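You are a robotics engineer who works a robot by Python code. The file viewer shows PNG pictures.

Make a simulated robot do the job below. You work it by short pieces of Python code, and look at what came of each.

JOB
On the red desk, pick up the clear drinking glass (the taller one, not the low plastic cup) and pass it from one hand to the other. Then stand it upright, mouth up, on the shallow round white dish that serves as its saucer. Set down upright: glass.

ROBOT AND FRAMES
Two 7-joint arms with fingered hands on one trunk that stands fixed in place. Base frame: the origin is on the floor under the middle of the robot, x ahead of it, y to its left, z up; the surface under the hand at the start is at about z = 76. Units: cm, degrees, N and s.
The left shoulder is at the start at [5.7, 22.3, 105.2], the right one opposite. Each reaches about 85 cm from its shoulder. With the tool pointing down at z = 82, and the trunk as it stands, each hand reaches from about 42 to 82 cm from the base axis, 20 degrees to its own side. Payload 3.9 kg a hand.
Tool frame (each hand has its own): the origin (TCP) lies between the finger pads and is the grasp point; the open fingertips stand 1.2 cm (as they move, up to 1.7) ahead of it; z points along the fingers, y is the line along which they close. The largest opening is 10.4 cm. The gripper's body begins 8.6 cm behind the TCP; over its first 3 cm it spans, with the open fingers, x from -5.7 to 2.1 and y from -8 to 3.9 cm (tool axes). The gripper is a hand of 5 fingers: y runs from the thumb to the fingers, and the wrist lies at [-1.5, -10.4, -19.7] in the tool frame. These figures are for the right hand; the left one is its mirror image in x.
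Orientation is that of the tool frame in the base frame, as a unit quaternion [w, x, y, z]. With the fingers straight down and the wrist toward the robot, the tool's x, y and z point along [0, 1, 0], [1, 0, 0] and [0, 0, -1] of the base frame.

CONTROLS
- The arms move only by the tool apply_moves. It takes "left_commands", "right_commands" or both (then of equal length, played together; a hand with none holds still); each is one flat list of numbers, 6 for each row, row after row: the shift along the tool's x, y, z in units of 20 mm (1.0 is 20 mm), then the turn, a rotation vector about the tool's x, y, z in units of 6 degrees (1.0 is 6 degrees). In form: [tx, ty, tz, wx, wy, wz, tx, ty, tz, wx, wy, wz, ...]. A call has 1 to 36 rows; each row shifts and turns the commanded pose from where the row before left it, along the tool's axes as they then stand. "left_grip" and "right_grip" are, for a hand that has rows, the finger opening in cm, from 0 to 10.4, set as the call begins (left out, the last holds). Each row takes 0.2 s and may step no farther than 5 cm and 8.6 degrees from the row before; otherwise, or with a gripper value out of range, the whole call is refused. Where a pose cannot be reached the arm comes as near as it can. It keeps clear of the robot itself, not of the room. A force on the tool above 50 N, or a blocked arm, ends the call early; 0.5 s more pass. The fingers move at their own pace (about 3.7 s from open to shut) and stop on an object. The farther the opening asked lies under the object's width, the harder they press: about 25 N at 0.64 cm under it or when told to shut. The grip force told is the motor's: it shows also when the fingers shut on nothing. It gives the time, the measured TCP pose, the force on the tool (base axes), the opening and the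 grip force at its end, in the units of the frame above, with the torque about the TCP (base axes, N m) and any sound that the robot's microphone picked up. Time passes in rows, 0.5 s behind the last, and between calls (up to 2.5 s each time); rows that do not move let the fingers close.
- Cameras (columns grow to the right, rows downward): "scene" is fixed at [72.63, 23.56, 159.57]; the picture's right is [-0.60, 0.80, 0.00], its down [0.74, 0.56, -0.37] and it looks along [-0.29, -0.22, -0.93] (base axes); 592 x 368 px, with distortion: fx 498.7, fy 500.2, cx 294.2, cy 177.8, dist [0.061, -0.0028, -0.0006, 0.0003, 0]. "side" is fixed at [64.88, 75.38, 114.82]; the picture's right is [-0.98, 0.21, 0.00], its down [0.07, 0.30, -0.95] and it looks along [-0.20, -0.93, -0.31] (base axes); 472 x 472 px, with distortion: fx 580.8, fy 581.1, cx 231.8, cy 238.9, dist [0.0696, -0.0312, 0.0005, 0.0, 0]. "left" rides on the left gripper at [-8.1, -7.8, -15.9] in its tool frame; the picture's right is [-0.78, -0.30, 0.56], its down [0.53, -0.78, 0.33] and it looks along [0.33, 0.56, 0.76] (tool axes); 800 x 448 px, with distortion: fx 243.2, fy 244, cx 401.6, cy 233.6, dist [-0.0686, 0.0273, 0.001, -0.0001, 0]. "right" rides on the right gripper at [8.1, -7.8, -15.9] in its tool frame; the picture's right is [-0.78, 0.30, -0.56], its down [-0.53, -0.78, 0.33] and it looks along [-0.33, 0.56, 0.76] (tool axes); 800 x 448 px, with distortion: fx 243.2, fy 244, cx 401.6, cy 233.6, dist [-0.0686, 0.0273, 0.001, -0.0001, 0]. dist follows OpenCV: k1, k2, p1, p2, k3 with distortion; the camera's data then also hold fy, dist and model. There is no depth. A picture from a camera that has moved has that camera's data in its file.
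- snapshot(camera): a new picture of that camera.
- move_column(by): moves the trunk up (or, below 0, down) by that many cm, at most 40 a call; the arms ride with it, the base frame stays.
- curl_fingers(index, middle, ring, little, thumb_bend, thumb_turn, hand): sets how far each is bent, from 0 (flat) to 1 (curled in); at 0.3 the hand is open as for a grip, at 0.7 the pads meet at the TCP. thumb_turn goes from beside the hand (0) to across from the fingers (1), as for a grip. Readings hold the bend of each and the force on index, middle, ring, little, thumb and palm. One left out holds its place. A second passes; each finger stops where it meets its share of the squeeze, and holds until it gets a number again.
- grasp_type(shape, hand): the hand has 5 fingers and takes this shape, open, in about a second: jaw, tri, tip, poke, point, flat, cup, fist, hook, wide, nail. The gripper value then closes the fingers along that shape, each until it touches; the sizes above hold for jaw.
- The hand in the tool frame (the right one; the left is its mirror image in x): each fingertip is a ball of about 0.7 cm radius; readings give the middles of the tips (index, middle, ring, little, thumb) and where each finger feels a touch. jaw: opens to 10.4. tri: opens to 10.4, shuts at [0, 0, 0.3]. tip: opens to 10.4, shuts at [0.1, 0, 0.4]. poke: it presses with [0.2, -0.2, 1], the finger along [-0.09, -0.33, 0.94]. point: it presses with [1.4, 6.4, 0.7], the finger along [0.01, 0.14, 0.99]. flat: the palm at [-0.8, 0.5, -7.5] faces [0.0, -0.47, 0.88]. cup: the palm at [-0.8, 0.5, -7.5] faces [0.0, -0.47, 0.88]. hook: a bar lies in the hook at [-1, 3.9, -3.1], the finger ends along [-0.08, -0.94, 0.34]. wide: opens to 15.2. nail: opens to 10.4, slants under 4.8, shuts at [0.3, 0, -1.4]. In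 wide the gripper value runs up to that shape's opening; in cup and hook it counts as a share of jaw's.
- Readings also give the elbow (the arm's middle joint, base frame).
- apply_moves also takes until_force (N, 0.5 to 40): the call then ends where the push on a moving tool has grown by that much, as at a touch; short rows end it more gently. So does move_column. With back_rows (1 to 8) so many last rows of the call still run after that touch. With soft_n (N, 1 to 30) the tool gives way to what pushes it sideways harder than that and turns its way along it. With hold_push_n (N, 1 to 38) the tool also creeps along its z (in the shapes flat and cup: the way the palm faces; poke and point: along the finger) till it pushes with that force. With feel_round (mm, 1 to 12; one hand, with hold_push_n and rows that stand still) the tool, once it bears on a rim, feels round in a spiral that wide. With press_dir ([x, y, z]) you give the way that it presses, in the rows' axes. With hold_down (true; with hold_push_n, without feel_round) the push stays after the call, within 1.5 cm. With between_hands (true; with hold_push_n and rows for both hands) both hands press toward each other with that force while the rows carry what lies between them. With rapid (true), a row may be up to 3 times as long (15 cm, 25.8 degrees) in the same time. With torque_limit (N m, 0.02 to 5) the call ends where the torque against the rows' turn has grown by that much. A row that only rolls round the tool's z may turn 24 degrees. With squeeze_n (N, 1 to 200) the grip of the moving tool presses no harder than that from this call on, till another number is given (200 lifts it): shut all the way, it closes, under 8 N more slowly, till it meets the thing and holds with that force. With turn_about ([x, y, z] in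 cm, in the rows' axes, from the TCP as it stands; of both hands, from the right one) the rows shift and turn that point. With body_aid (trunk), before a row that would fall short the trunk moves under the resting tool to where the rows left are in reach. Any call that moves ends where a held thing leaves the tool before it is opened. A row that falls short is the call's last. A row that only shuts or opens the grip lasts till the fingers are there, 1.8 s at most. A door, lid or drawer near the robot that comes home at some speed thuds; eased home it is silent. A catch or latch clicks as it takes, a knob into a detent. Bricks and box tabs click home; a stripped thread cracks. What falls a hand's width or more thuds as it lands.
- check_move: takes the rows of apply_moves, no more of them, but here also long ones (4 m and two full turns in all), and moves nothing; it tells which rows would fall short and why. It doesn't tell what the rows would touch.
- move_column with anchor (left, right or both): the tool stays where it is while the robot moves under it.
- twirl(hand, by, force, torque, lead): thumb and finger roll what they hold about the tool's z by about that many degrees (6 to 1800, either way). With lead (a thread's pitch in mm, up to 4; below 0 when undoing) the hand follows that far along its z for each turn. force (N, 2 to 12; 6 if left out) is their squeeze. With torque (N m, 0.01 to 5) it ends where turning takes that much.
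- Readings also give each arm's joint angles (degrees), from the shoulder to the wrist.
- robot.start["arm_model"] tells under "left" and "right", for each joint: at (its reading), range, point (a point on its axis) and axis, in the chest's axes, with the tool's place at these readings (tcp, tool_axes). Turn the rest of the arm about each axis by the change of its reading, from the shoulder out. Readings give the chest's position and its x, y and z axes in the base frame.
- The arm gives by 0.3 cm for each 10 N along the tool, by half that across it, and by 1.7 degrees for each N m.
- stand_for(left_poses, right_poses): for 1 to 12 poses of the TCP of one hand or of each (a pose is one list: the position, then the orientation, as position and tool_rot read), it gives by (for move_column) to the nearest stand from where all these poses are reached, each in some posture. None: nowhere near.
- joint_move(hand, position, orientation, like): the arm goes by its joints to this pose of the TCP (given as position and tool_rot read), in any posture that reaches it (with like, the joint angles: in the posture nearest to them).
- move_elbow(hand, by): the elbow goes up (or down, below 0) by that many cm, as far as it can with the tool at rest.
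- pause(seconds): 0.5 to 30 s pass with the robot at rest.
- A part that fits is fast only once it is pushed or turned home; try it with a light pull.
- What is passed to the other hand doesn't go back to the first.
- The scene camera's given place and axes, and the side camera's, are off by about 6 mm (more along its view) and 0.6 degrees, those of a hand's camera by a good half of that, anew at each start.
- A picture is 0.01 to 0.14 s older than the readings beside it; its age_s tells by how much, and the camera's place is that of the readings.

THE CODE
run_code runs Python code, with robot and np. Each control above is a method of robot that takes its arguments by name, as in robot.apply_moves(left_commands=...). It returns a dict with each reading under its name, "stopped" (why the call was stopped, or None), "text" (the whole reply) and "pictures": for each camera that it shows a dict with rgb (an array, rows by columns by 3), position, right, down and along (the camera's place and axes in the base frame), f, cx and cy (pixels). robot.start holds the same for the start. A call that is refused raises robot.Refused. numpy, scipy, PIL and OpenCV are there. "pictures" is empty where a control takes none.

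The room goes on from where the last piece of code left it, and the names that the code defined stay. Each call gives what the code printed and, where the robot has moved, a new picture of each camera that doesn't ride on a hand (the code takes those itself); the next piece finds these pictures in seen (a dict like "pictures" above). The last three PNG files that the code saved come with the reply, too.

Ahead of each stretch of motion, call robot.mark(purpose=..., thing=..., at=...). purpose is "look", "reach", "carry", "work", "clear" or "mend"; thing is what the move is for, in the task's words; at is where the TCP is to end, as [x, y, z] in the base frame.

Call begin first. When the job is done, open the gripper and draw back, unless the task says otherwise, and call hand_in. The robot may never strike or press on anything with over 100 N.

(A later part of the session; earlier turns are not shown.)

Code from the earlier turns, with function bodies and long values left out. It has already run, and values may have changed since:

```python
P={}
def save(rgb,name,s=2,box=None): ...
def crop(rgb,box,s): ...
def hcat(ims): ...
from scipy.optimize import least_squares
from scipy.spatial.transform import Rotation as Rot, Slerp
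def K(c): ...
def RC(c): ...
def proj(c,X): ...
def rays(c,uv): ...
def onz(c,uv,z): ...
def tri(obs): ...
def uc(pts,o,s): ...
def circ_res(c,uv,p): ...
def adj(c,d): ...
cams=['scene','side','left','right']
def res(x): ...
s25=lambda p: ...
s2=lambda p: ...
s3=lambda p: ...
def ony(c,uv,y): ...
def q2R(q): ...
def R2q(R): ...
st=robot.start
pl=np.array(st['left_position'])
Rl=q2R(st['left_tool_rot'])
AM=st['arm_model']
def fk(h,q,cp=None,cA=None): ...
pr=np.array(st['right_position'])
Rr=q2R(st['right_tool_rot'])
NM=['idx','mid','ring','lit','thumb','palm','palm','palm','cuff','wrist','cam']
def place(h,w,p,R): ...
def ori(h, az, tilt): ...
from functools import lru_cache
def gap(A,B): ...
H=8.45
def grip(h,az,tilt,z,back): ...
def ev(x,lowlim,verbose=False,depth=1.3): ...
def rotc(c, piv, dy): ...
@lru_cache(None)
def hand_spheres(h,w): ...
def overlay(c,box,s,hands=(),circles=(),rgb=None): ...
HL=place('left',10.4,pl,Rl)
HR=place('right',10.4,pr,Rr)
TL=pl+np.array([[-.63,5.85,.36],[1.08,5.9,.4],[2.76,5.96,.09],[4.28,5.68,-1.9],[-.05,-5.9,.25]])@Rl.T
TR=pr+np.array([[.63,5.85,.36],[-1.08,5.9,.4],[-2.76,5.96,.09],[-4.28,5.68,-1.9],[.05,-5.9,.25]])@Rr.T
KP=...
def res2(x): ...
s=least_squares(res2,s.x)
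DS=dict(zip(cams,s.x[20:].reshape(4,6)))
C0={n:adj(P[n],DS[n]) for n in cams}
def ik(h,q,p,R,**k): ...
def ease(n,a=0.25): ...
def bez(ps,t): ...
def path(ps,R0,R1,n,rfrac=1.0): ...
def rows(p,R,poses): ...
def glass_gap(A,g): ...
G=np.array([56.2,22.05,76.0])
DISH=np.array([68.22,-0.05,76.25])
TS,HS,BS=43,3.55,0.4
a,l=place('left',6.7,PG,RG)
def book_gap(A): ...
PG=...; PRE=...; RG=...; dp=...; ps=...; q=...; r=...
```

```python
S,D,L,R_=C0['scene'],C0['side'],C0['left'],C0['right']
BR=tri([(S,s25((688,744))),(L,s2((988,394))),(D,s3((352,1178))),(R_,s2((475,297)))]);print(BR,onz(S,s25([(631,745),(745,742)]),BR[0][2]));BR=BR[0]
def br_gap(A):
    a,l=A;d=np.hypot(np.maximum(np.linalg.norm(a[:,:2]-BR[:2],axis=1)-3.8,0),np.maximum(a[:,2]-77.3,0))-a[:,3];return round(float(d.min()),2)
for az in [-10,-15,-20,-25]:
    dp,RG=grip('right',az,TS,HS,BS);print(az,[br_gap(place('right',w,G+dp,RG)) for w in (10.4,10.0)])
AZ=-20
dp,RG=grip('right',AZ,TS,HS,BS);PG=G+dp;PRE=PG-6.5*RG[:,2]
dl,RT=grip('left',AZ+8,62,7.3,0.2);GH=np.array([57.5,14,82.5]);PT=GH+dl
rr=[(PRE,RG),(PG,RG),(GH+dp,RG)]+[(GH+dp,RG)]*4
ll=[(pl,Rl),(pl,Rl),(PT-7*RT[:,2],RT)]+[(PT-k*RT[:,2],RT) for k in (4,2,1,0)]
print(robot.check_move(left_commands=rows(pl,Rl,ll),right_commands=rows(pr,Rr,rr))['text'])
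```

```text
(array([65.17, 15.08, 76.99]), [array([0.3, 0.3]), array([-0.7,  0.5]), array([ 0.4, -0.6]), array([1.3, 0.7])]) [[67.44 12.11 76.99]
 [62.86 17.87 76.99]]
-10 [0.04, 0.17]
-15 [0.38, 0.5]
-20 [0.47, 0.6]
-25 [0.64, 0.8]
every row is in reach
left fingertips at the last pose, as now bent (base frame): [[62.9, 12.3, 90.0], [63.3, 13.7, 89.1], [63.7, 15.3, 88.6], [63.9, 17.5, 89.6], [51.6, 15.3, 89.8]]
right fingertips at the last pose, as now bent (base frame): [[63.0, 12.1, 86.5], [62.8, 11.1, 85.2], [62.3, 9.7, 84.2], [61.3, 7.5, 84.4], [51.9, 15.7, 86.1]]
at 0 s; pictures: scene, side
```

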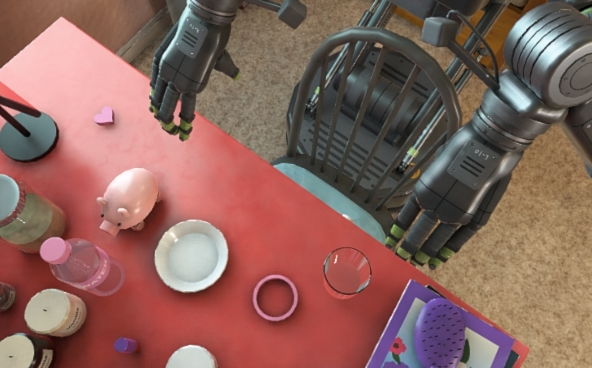

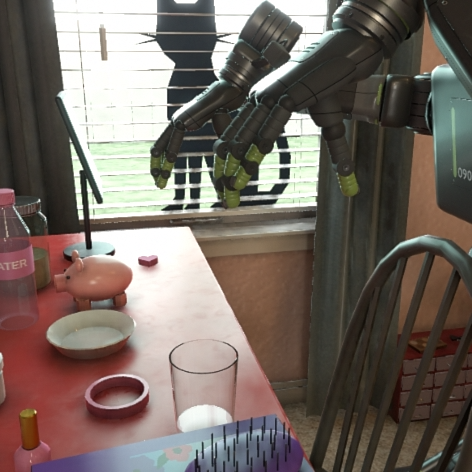

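```python
AZ=-22
dp,RG=grip('right',AZ,TS,HS,BS);PG=G+dp;PRE=PG-6.0*RG[:,2]
ps=path([pr,PRE-8*RG[:,2],PRE],Rr,RG,14)
robot.mark(purpose='reach',thing='clear drinking glass',at=[float(v) for v in PG])
r=robot.apply_moves(right_commands=rows(pr,Rr,ps));print(r['text']);print(PRE,R2q(RG))
def pose(r,h): return np.array(r[h+'_position']),q2R(r[h+'_tool_rot'])
def snap(ns=cams): return {n:robot.snapshot(camera=n)['pictures'][n] for n in ns}
P1=snap();C1={n:adj(P1[n],DS[n]) for n in cams}
gc=lambda g:[(g[0],g[1],g[2]+8.42,3.5),(g[0],g[1],g[2]+.05,3.1)]
overlay(C1['right'],(200,100,600,420),3.5,[],gc(G)).save('a.png')
overlay(C1['side'],(110,230,350,460),4.5,[place('right',10.4,*pose(r,'right'))],gc(G)).save('b.png')
overlay(C1['left'],(400,130,640,350),4.5,[place('right',10.4,*pose(r,'right'))],gc(G)).save('c.png')
```

```text
time_s: 4.0
left_position: [48.31, 25.23, 102.43]
left_tool_rot: [0.0, 0.707, 0.707, -0.001]
left_ft_force: [-0.3, -0.2, -0.4]
left_torque: [0.0, 0.0, 0.0]
left_width: 10.38
left_finger_force: 0.1
left_shape: jaw
left_bend: [0.3, 0.3, 0.3, 0.3, 0.3, 0.97]
left_finger forces: [0.1, 0.0, 0.0, 0.0, 0.0, 0.0]
left_fingertips: [[-0.66, 5.84, 0.32], [1.07, 5.87, 0.37], [2.78, 5.99, 0.09], [4.28, 5.7, -1.89], [-0.05, -5.86, 0.21]]
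left_joint angles: [83.4, 46.6, -31.9, 116.9, 63.8, -115.4, 46.2]
left_elbow: [28.55, 45.33, 100.59]
right_position: [54.47, 17.38, 83.85]
right_tool_rot: [-0.222, 0.759, 0.516, 0.33]
right_ft_force: [-0.6, 0.5, -0.4]
right_torque: [0.01, 0.02, 0.02]
right_width: 10.41
right_finger_force: 0.0
right_shape: jaw
right_bend: [0.3, 0.3, 0.3, 0.3, 0.3, 0.97]
right_finger forces: [0.0, 0.1, 0.0, 0.0, 0.0, 0.0]
right_fingertips: [[0.64, 5.84, 0.4], [-1.08, 5.92, 0.44], [-2.74, 5.93, 0.09], [-4.28, 5.65, -1.89], [0.1, -5.92, 0.31]]
right_joint angles: [82.6, 5.3, -87.8, 96.4, -161.1, 73.1, -44.0]
right_elbow: [37.14, -23.41, 95.99]
right joints allow a turn about the tool's z of: [220.0, -10.0]
trunk travel left (down, up): [-17.6, 21.6]
chest position: [1.92, 0.18, 105.76]
chest axes: [[0.9859, -0.0003, -0.1672], [0.0, 1.0, -0.0016], [0.1672, 0.0015, 0.9859]]
[54.41 17.61 83.64] [-0.22297764960856536, 0.7602772579553891, 0.5128134856525166, 0.33057796016036906]
at 4 s; pictures: scene, side, a.png, b.png, c.png
```

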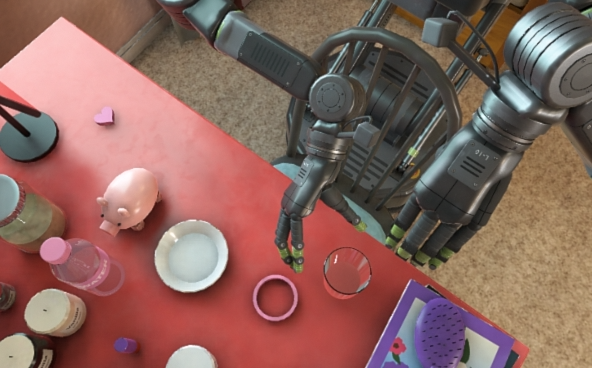

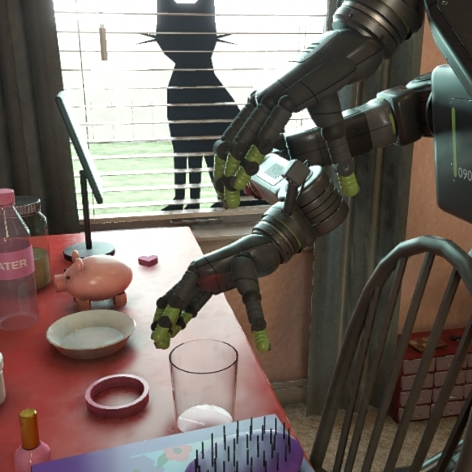

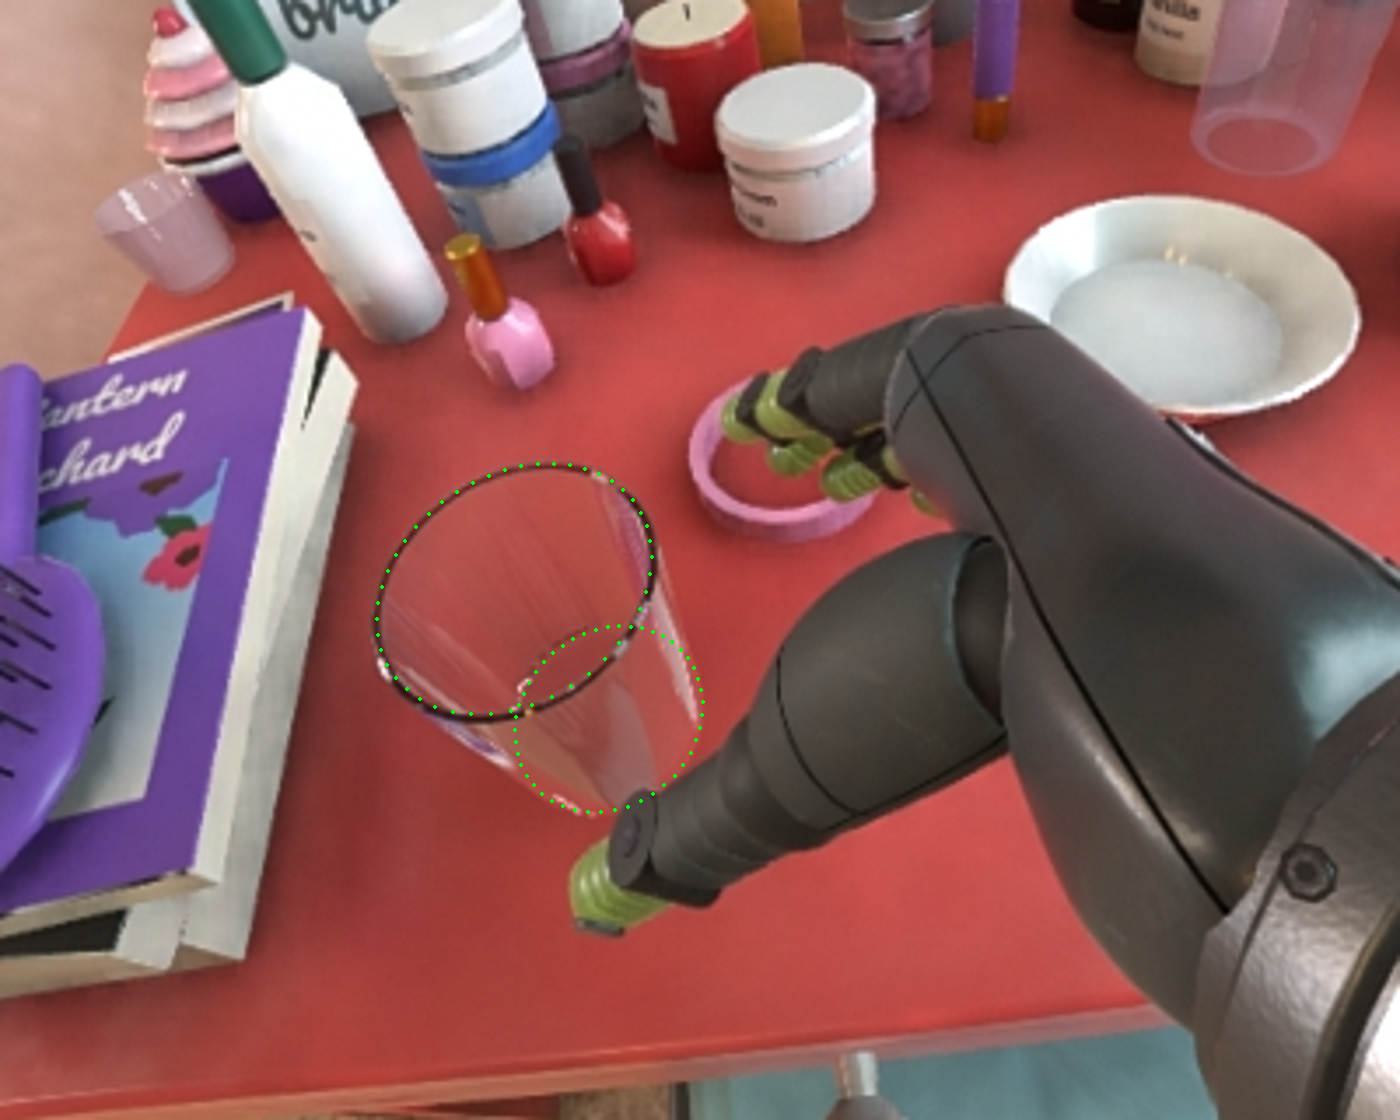

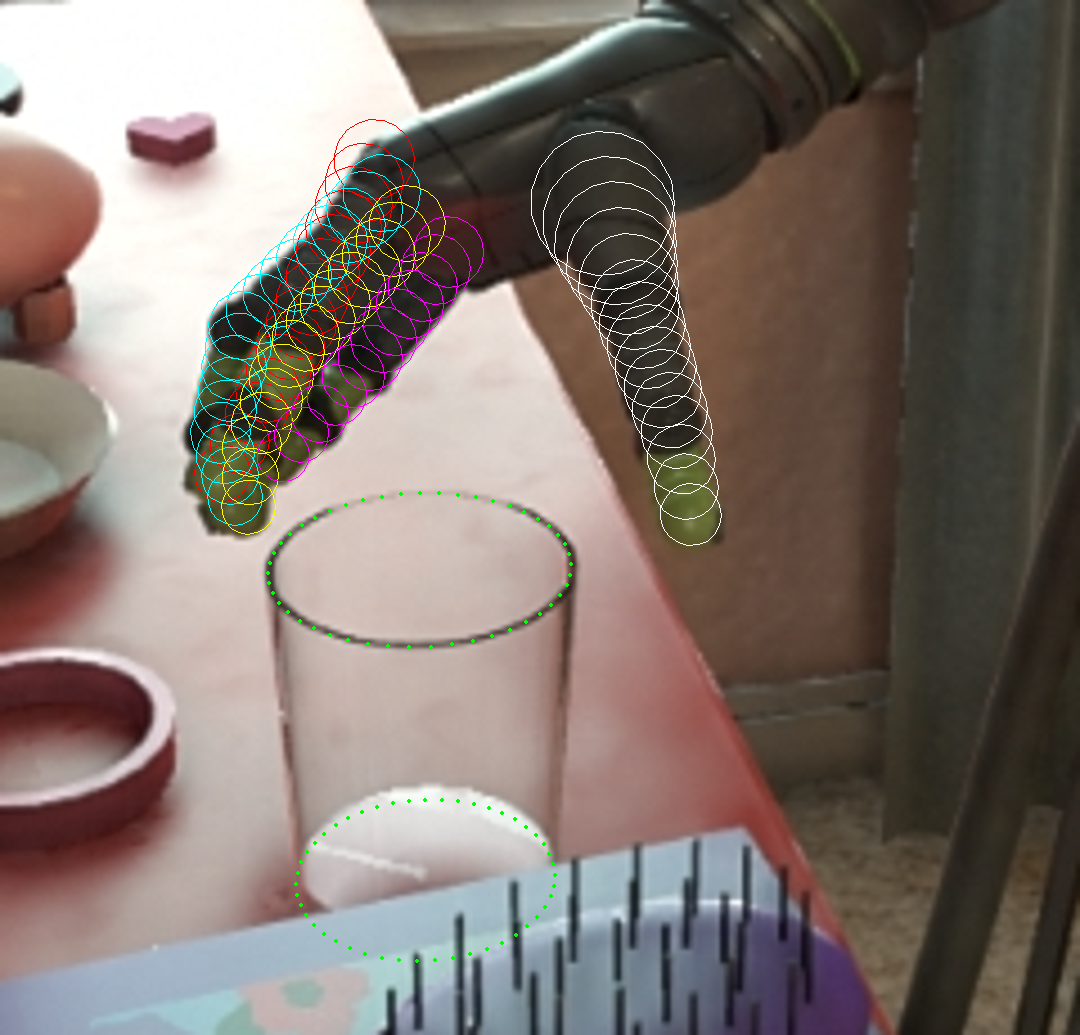

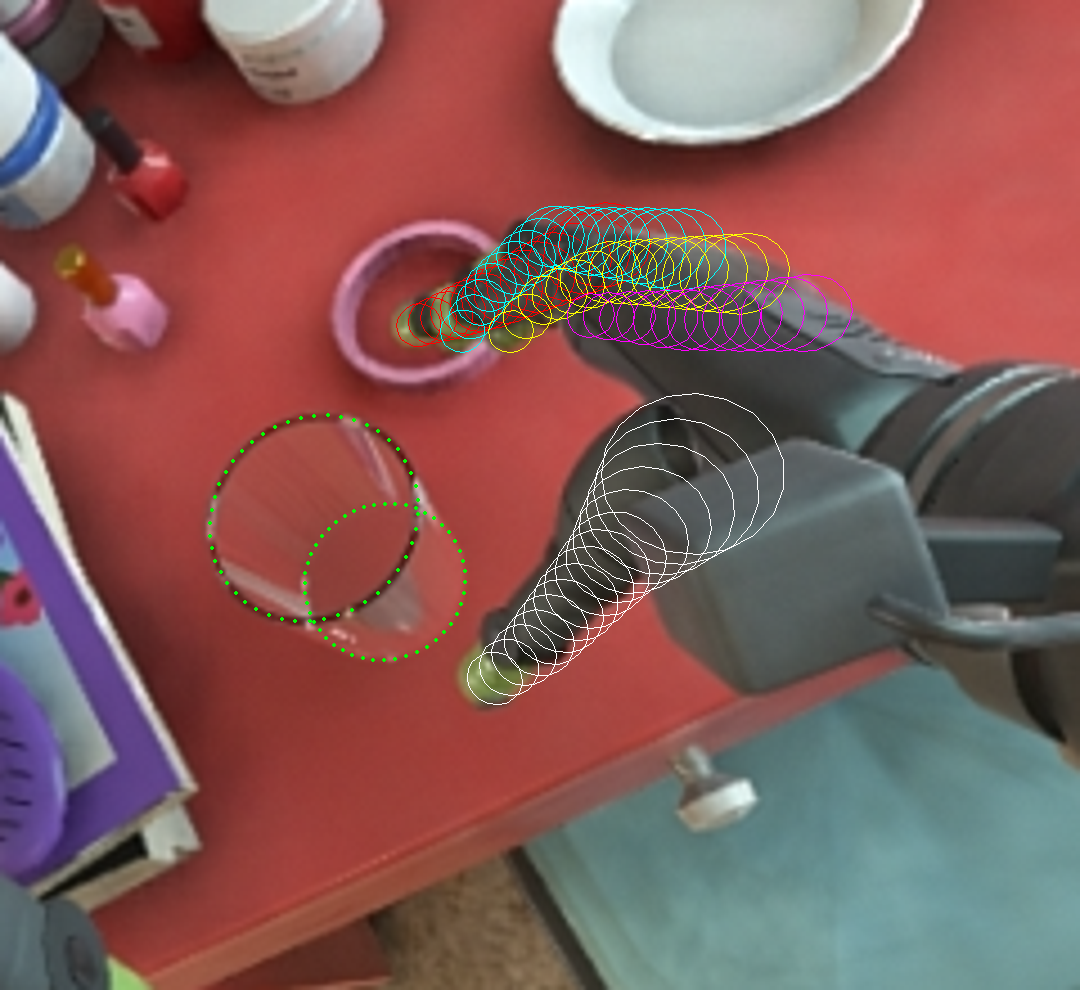

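```python
r=robot.snapshot(camera='right');print(r['text']);print(P1['right']['position'],PRE+RG@np.array([8.1,-7.8,-15.9]))
c=robot.check_move(right_commands=[0]*6);print(c['text']);print(PRE+np.array(st['right_fingertips'])@RG.T)
```

```text
taken
[ 44.91  14.74 100.62] [ 44.89  14.87 100.41]
every row is in reach
right fingertips at the last pose, as now bent (base frame): [[60.0, 15.9, 84.1], [59.7, 14.9, 82.8], [59.2, 13.5, 81.8], [58.1, 11.4, 82.0], [49.0, 19.8, 83.7]]
[[60.09 16.1  83.84]
 [59.74 15.01 82.55]
 [59.23 13.72 81.58]
 [58.03 11.51 81.8 ]
 [49.03 20.1  83.5 ]]
at 4 s; pictures: scene, side
```

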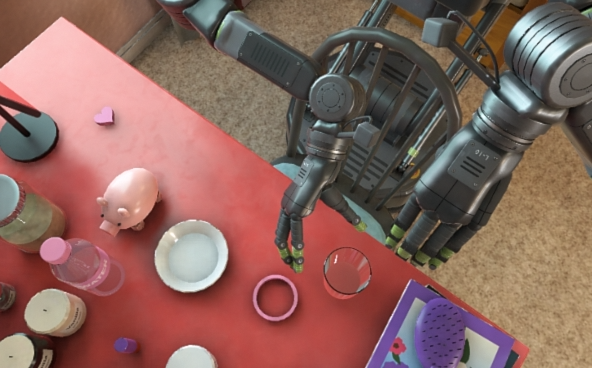

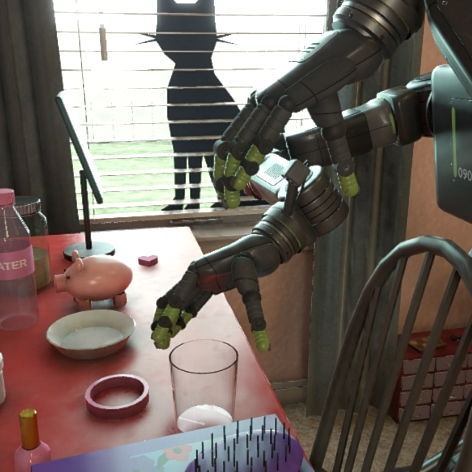

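```python
p,R=np.array([54.47,17.38,83.85]),q2R([-0.222,0.759,0.516,0.33])
PG=G+dp+0.1*RG[:,1]
r=robot.apply_moves(right_commands=rows(p,R,path([p,PG],R,RG,8)),until_force=4)
def show(r,hs=('left','right')):
    print('stopped',r['stopped'],'t',r['time_s'])
    for ln in r['text'].split('\n'):
        if not any(ln.startswith(h) for h in {'left','right'}-set(hs)) and not ln.startswith(('chest','trunk','time')):print(ln)
show(r,['right']);print(PG)
P1=snap();C1={n:adj(P1[n],DS[n]) for n in cams}
overlay(C1['right'],(200,100,600,420),3,[],gc(G)).save('a.png')
hcat([overlay(C1['side'],(70,270,310,470),3.5,[],gc(G)),overlay(C1['scene'],(240,190,400,330),5,[],gc(G))]).save('b.png')
```

```text
stopped None t 7.1
right_position: [56.16, 21.63, 79.69]
right_tool_rot: [-0.225, 0.76, 0.511, 0.333]
right_ft_force: [0.3, -1.2, 0.2]
right_torque: [0.02, 0.01, 0.0]
right_width: 10.41
right_finger_force: 0.0
right_shape: jaw
right_bend: [0.3, 0.3, 0.3, 0.3, 0.3, 0.97]
right_finger forces: [0.0, 0.0, 0.0, 0.0, 0.1, 0.1]
right_fingertips: [[0.64, 5.84, 0.4], [-1.08, 5.92, 0.44], [-2.74, 5.93, 0.09], [-4.28, 5.65, -1.89], [0.1, -5.92, 0.31]]
right_joint angles: [81.5, -2.5, -93.2, 82.9, -163.7, 66.2, -39.3]
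right_elbow: [36.94, -18.56, 95.29]
right joints allow a turn about the tool's z of: [360.0, -10.0]
[56.14 21.64 79.55]
at 7 s; pictures: scene, side, a.png, b.png
```

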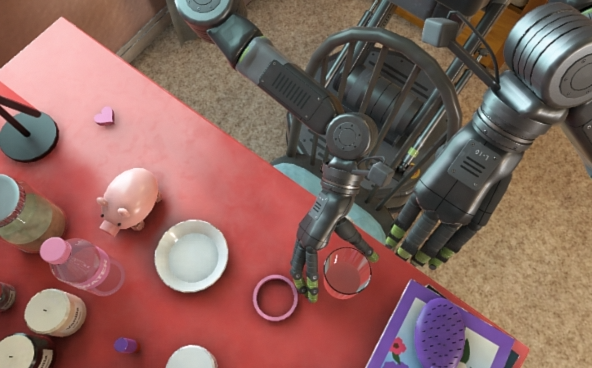

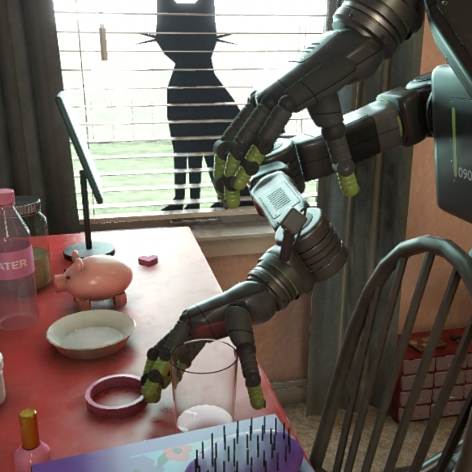

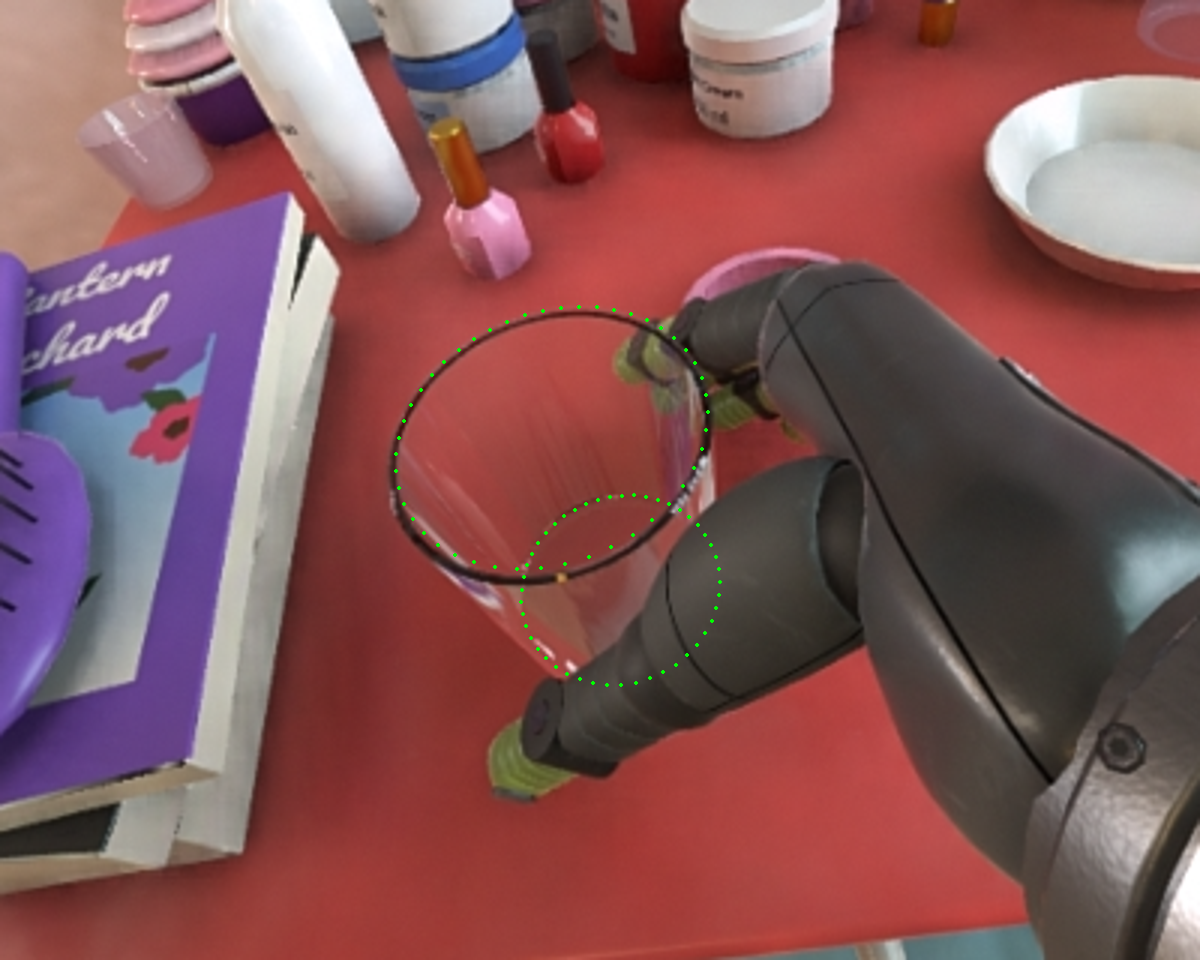

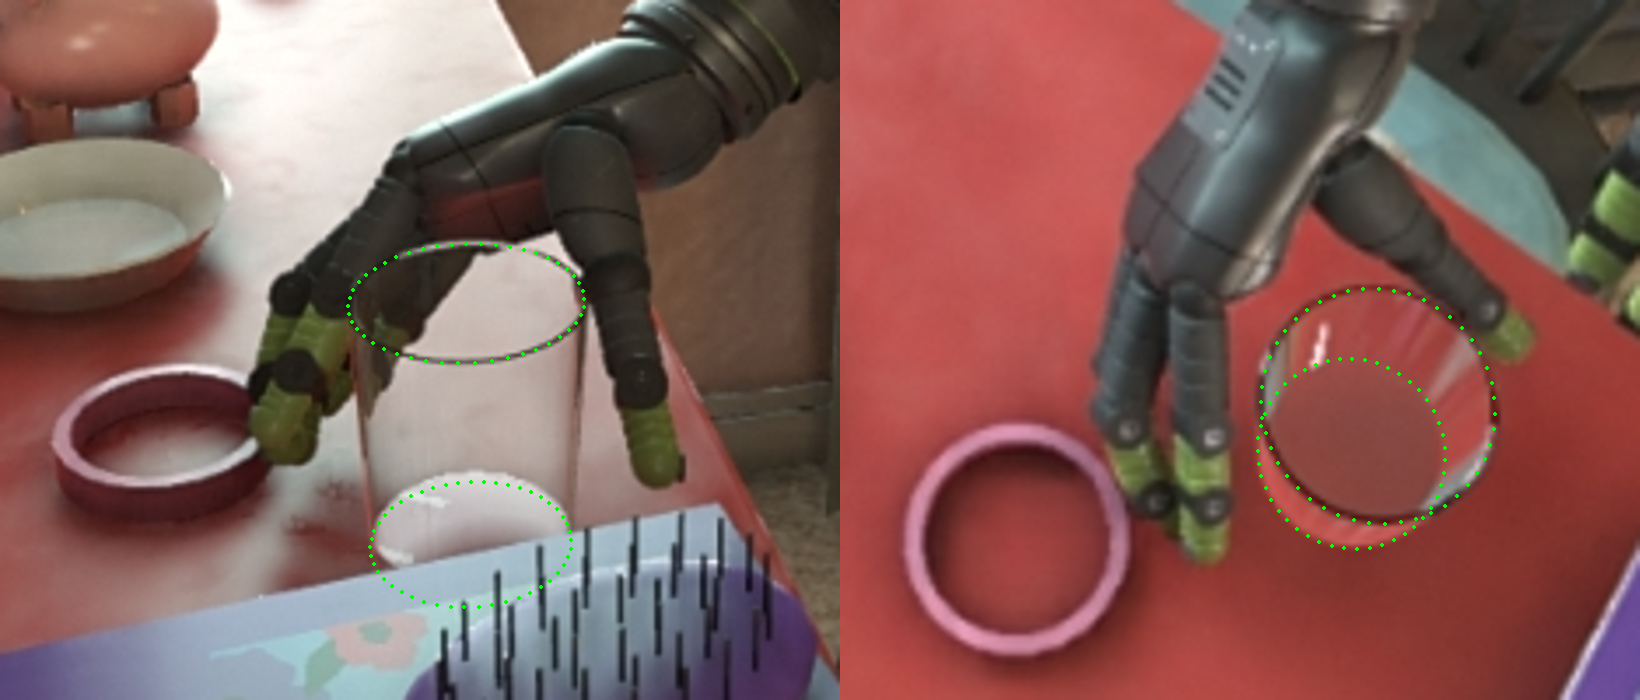

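```python
Pg0=P1;rg0=r
r=robot.apply_moves(right_commands=[0]*6,right_grip=5.6,squeeze_n=10)
show(r,['right'])
P1=snap();C1={n:adj(P1[n],DS[n]) for n in cams}
overlay(C1['right'],(200,100,600,420),3,[],gc(G)).save('a.png')
hcat([overlay(C1['side'],(70,270,310,470),3.5,[],gc(G)),overlay(C1['scene'],(240,190,400,330),5,[],gc(G))]).save('b.png')
```

```text
stopped None t 8.6
right_position: [56.16, 21.59, 79.67]
right_tool_rot: [-0.226, 0.76, 0.511, 0.332]
right_ft_force: [0.1, 0.0, -0.1]
right_mean force: [0.09, -0.05, -0.23]
right_torque: [0.0, -0.01, 0.0]
right_width: 6.08
right_finger_force: 9.8
right_shape: jaw
right_bend: [0.46, 0.46, 0.5, 0.51, 0.47, 1.0]
right_finger forces: [5.7, 2.5, 0.1, 0.0, 8.4, 0.0]
right_fingertips: [[0.56, 3.81, 0.35], [-1.09, 3.89, 0.35], [-2.69, 3.47, 0.0], [-4.18, 3.43, -1.23], [-0.05, -3.65, 0.25]]
right_touch: [[0.62, 3.42, 0.28], [-0.92, 3.35, 0.49], -, -, [0.1, -3.08, 0.38]]
right_joint angles: [81.5, -2.5, -93.2, 83.0, -163.6, 66.2, -39.4]
right_elbow: [36.94, -18.56, 95.29]
right joints allow a turn about the tool's z of: [360.0, -10.0]
at 9 s; pictures: scene, side, a.png, b.png
```

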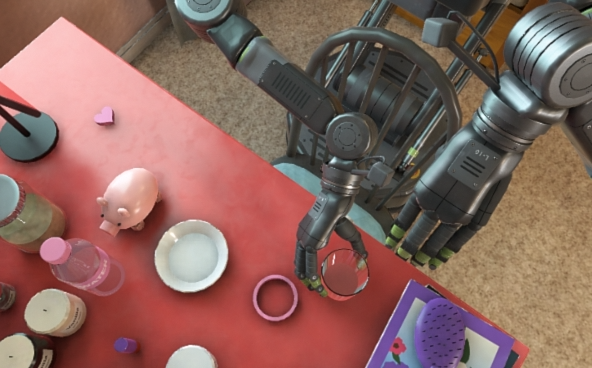

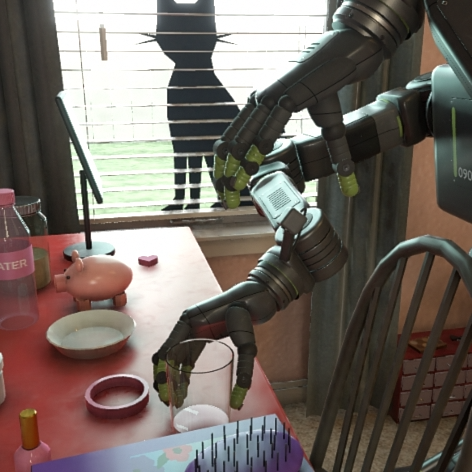

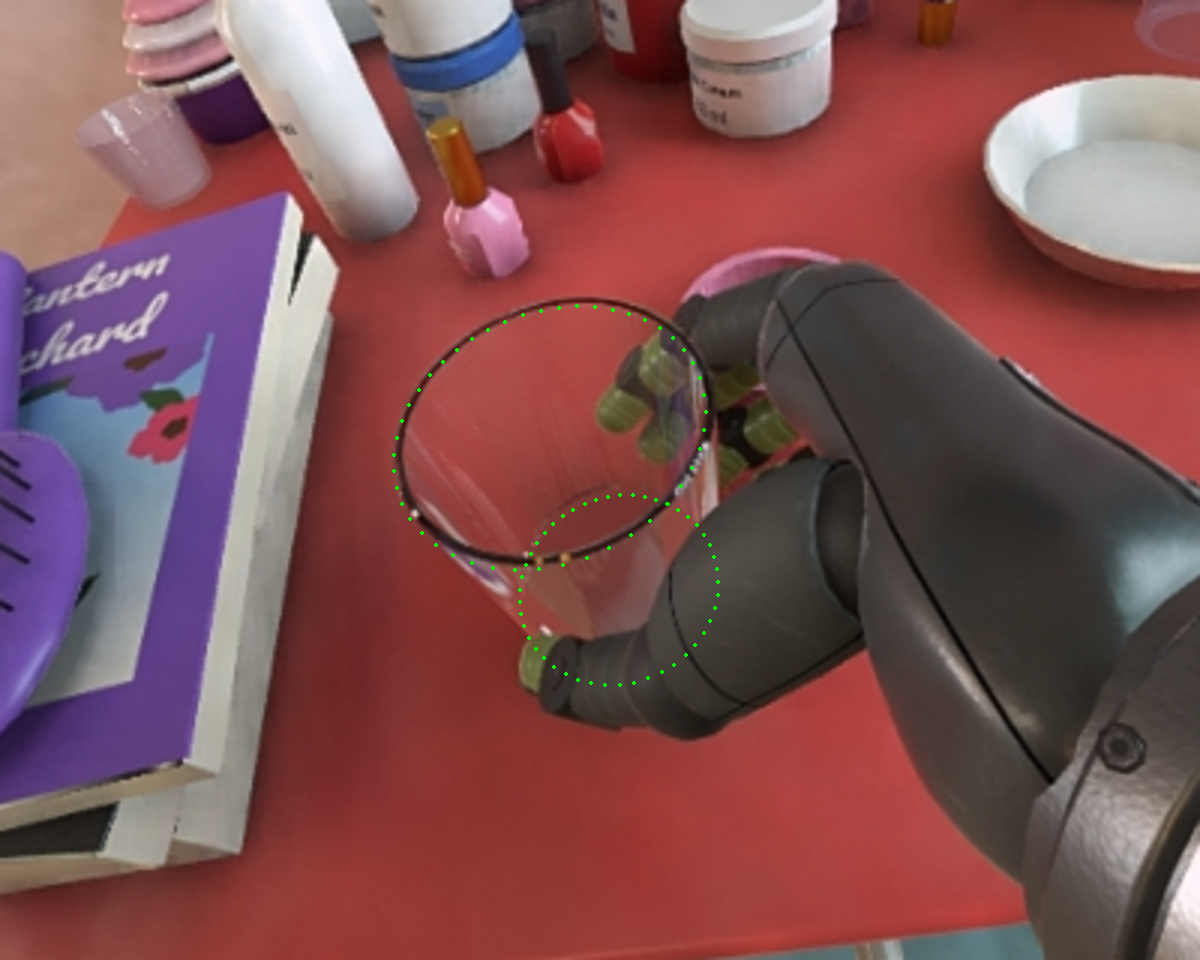

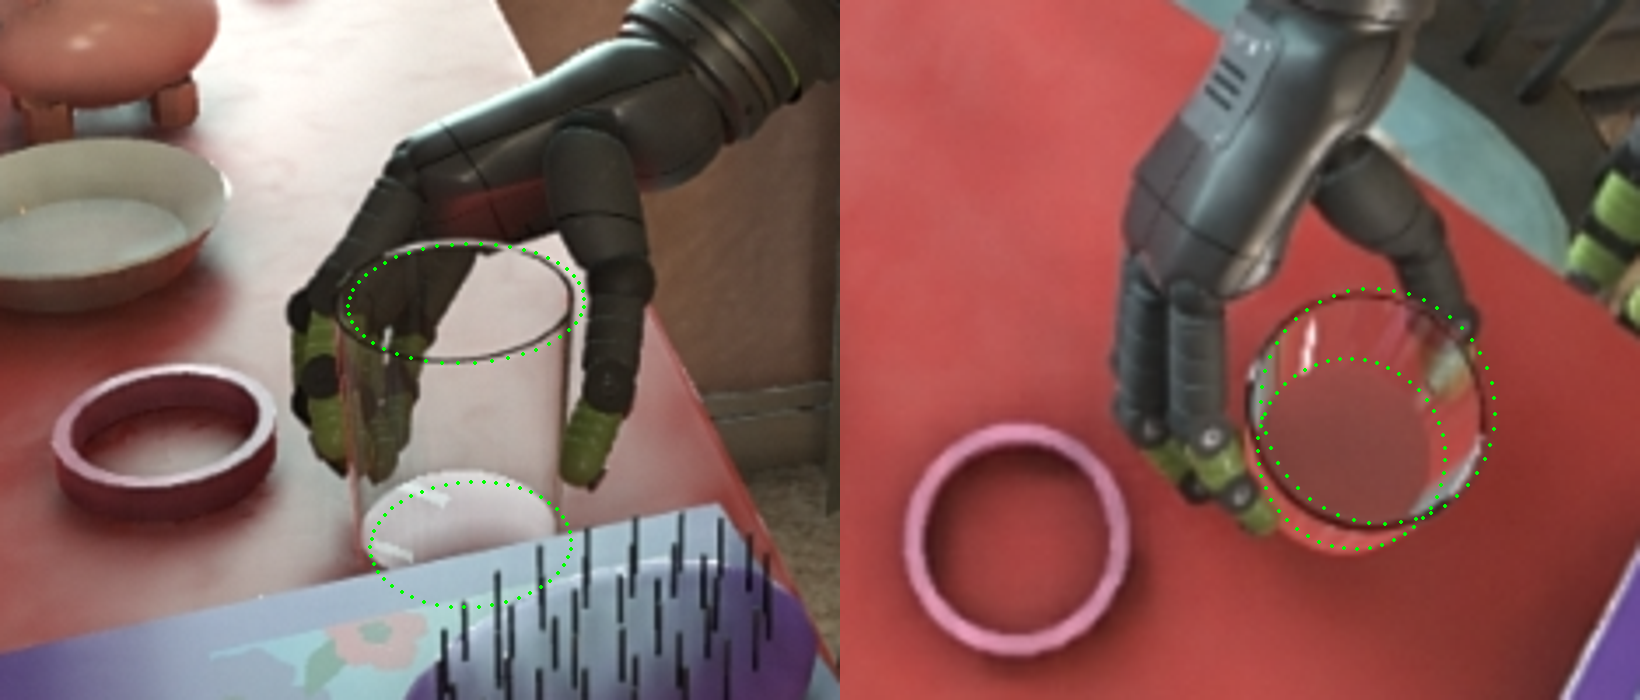

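```python
rg1=r;Pg1=P1
@lru_cache(None)
def hand_spheres(h,w):
    d=(10.4-w)/2
    ch=[[((1.1,3.3,-8.3),1.0),((0.9,4.5+.25*d,-3.7),.85),((0.72,5.3-.28*d,-1.25),.75),((0.6,5.85-d,0.36),.7)],
        [((-1.1,3.4,-8.4),1.0),((-1.1,6.6-.3*d,-4.3),.85),((-1.1,6.65-.72*d,-1.3),.75),((-1.08,5.9-d,0.4),.7)],
        [((-3.0,3.0,-8.4),1.0),((-2.9,5.6-.2*d,-4.3),.85),((-2.85,6.2-.7*d,-1.6),.75),((-2.76,5.96-d,0.05),.7)],
        [((-4.8,2.1,-8.4),1.0),((-4.6,3.8-.4*d,-5),.85),((-4.4,4.9-.7*d,-3.2+.2*d),.75),((-4.25,5.68-.92*d,-1.9+.28*d),.7)],
        [((0,-2.8-.15*d,-8.0),1.9),((0,-3.95-.3*d,-5.2),1.15),((0,-5.35+.4*d,-1.85),.9),((0,-5.9+d,0.25),.75)]]
    for x,y in [(0.9,2.6),(-1.5,2.6),(-4.2,1.6)]:
        ch.append([((x,y,-8.9),1.5),((x*0.8-0.3,-3,-11.5),2.3)])
    ch.append([((-1.5,-4.5,-12.3),3.0),((-1.5,-7.1,-15.3),3.5)])
    ch.append([((-1.5,-10.3,-19.6),6),((-1.5,-10.4,-19.7),6)])
    ch.append([((1.5,-7.5,-16),1.2),((7,-8.3,-16.8),1.2),((8.5,-8.5,-17.2),2.4)])
    o=[];lab=[]
    for k,c in enumerate(ch):
        for (a,ra),(b,rb) in zip(c[:-1],c[1:]):
            a=np.array(a);b=np.array(b);n=max(2,int(np.linalg.norm(a-b)/0.6)+1)
            for t in np.linspace(0,1,n): o.append(np.r_[a+(b-a)*t,ra+(rb-ra)*t]);lab.append(k)
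    o=np.array(o)
    if h=='left': o[:,0]*=-1
    return o,np.array(lab)
p,R=pose(r,'right');lp,lR=pose(r,'left')
G1=np.array([56.55,21.9,76.0]);dp=p-G1
GH=np.array([60,13,83.0])
dl,RT=grip('left',AZ+7,62,7.15,0.0);PT=GH+dl;LPRE=PT-6*RT[:,2]
rs=path([p,p+[0,0,7],GH+dp],R,R,11)
ls=path([lp,LPRE-5*RT[:,2],LPRE],lR,RT,11)
for (a,A),(b,B) in zip(rs,ls): print(a,b,gap(place('left',10.4,b,B),place('right',6.1,a,A)),min(x[1] for x in glass_gap(place('left',10.4,b,B),a-dp)))
print([gap(place('left',wl,PT,RT),place('right',wr,GH+dp,R)) for wl,wr in [(10.4,6.1),(8,6.1),(6.6,6.1),(6.6,8),(6.6,10.4)]])
print(robot.check_move(left_commands=rows(lp,lR,ls+[(PT,RT)]),right_commands=rows(p,R,rs+rs[-1:]))['text'])
```

```text
[56.16 21.59 79.97] [ 48.89  24.91 102.31] (5.119, 'thumb', 'cam') 16.44
[56.19 21.52 80.85] [ 50.5   24.   101.96] (3.487, 'thumb', 'cam') 15.14
[56.29 21.24 82.17] [ 52.94  22.56 101.34] (1.915, 'thumb', 'cam') 13.12
[56.51 20.69 83.42] [ 55.23  21.12 100.6 ] (2.159, 'thumb', 'cam') 11.07
[56.83 19.87 84.47] [57.13 19.82 99.81] (3.517, 'thumb', 'cam') 9.4
[57.24 18.79 85.32] [58.63 18.68 98.97] (4.979, 'thumb', 'cam') 8.07
[57.76 17.46 85.96] [59.73 17.67 98.07] (5.733, 'thumb', 'palm') 6.47
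[58.38 15.86 86.4 ] [60.44 16.81 97.12] (5.642, 'thumb', 'thumb') 5.09
[59.03 14.19 86.62] [60.73 16.16 96.21] (5.838, 'thumb', 'thumb') 4.18
[59.46 13.08 86.67] [60.75 15.82 95.64] (6.089, 'thumb', 'thumb') 3.98
[59.61 12.69 86.67] [60.73 15.72 95.45] (6.183, 'thumb', 'thumb') 3.85
[(0.673, 'thumb', 'thumb'), (0.484, 'idx', 'idx'), (0.514, 'idx', 'idx'), (0.519, 'idx', 'idx'), (0.524, 'idx', 'idx')]
every row is in reach
left fingertips at the last pose, as now bent (base frame): [[65.3, 10.8, 90.3], [65.8, 12.2, 89.5], [66.3, 13.8, 89.0], [66.6, 16.0, 90.0], [54.1, 14.4, 90.1]]
right fingertips at the last pose, as now bent (base frame): [[63.3, 12.1, 86.7], [62.9, 11.0, 85.5], [61.9, 10.0, 84.6], [61.2, 8.1, 84.2], [56.3, 14.5, 86.4]]
at 9 s; pictures: scene, side
```

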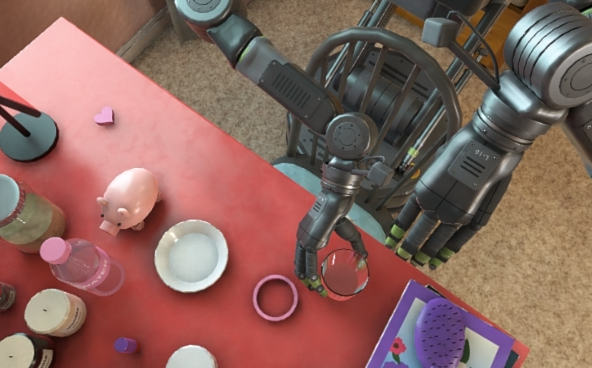

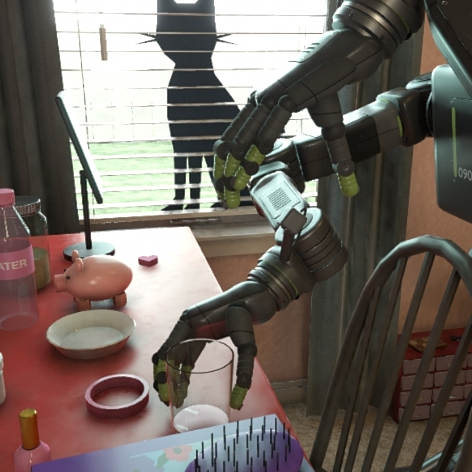

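```python
rs=path([p,p+[0,0,6],GH+dp],R,R,12)
ls=path([lp,lp+[7,0,-2],LPRE-4*RT[:,2],LPRE],lR,RT,12)
g=min(gap(place('left',10.4,b,B),place('right',6.1,a,A)) for (a,A),(b,B) in zip(rs,ls));print(g)
assert g[0]>3
robot.mark(purpose='carry',thing='clear drinking glass, to the other hand',at=[float(v) for v in GH+dp])
r=robot.apply_moves(left_commands=rows(lp,lR,ls),right_commands=rows(p,R,rs));show(r);print(GH+dp,LPRE,R2q(RT))
P1=snap();C1={n:adj(P1[n],DS[n]) for n in cams}
Gn=pose(r,'right')[0]-dp
hcat([overlay(C1['right'],(300,170,500,370),4,[],gc(Gn)),overlay(C1['left'],(320,150,520,350),4,[],gc(Gn))]).save('a.png')
hcat([overlay(C1['side'],(90,200,250,380),5,[],gc(Gn)),overlay(C1['scene'],(220,190,340,320),7,[],gc(Gn))]).save('b.png')
```

```text
(3.569, 'thumb', 'cam')
stopped None t 11.9
left_position: [60.67, 15.63, 95.5]
left_tool_rot: [0.148, 0.769, 0.591, -0.191]
left_ft_force: [0.1, 0.9, 0.4]
left_torque: [-0.03, -0.01, 0.0]
left_width: 10.38
left_finger_force: 0.1
left_shape: jaw
left_bend: [0.3, 0.3, 0.3, 0.3, 0.3, 0.97]
left_finger forces: [0.0, 0.0, 0.0, 0.1, 0.0, 0.0]
left_fingertips: [[-0.66, 5.84, 0.32], [1.07, 5.87, 0.37], [2.78, 5.99, 0.09], [4.28, 5.7, -1.89], [-0.05, -5.86, 0.21]]
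left_joint angles: [74.6, 36.0, -34.9, 88.2, 73.0, -81.9, 30.5]
left_elbow: [31.01, 40.78, 95.17]
right_position: [59.58, 12.93, 86.58]
right_tool_rot: [-0.226, 0.76, 0.511, 0.332]
right_ft_force: [0.5, -0.5, -2.1]
right_torque: [-0.03, 0.01, -0.03]
right_width: 6.04
right_finger_force: 9.8
right_shape: jaw
right_bend: [0.46, 0.46, 0.5, 0.51, 0.48, 1.0]
right_finger forces: [5.6, 2.4, 0.2, 0.0, 8.3, 0.1]
right_fingertips: [[0.56, 3.81, 0.35], [-1.09, 3.89, 0.35], [-2.73, 3.23, 0.03], [-4.18, 3.43, -1.23], [-0.01, -3.71, 0.29]]
right_touch: [[0.59, 3.41, 0.38], [-0.97, 3.34, 0.58], [-2.41, 2.9, 0.29], -, [0.14, -3.16, 0.38]]
right_joint angles: [88.5, 12.2, -88.0, 94.3, -153.8, 65.2, -46.8]
right_elbow: [37.48, -27.34, 99.23]
left joints allow a turn about the tool's z of: [90.0, -120.0]
right joints allow a turn about the tool's z of: [300.0, -20.0]
[59.61 12.69 86.67] [60.73 15.72 95.45] [0.1472727188737523, 0.7697873555113717, 0.5906786128888301, -0.19192954396358386]
at 12 s; pictures: scene, side, a.png, b.png
```

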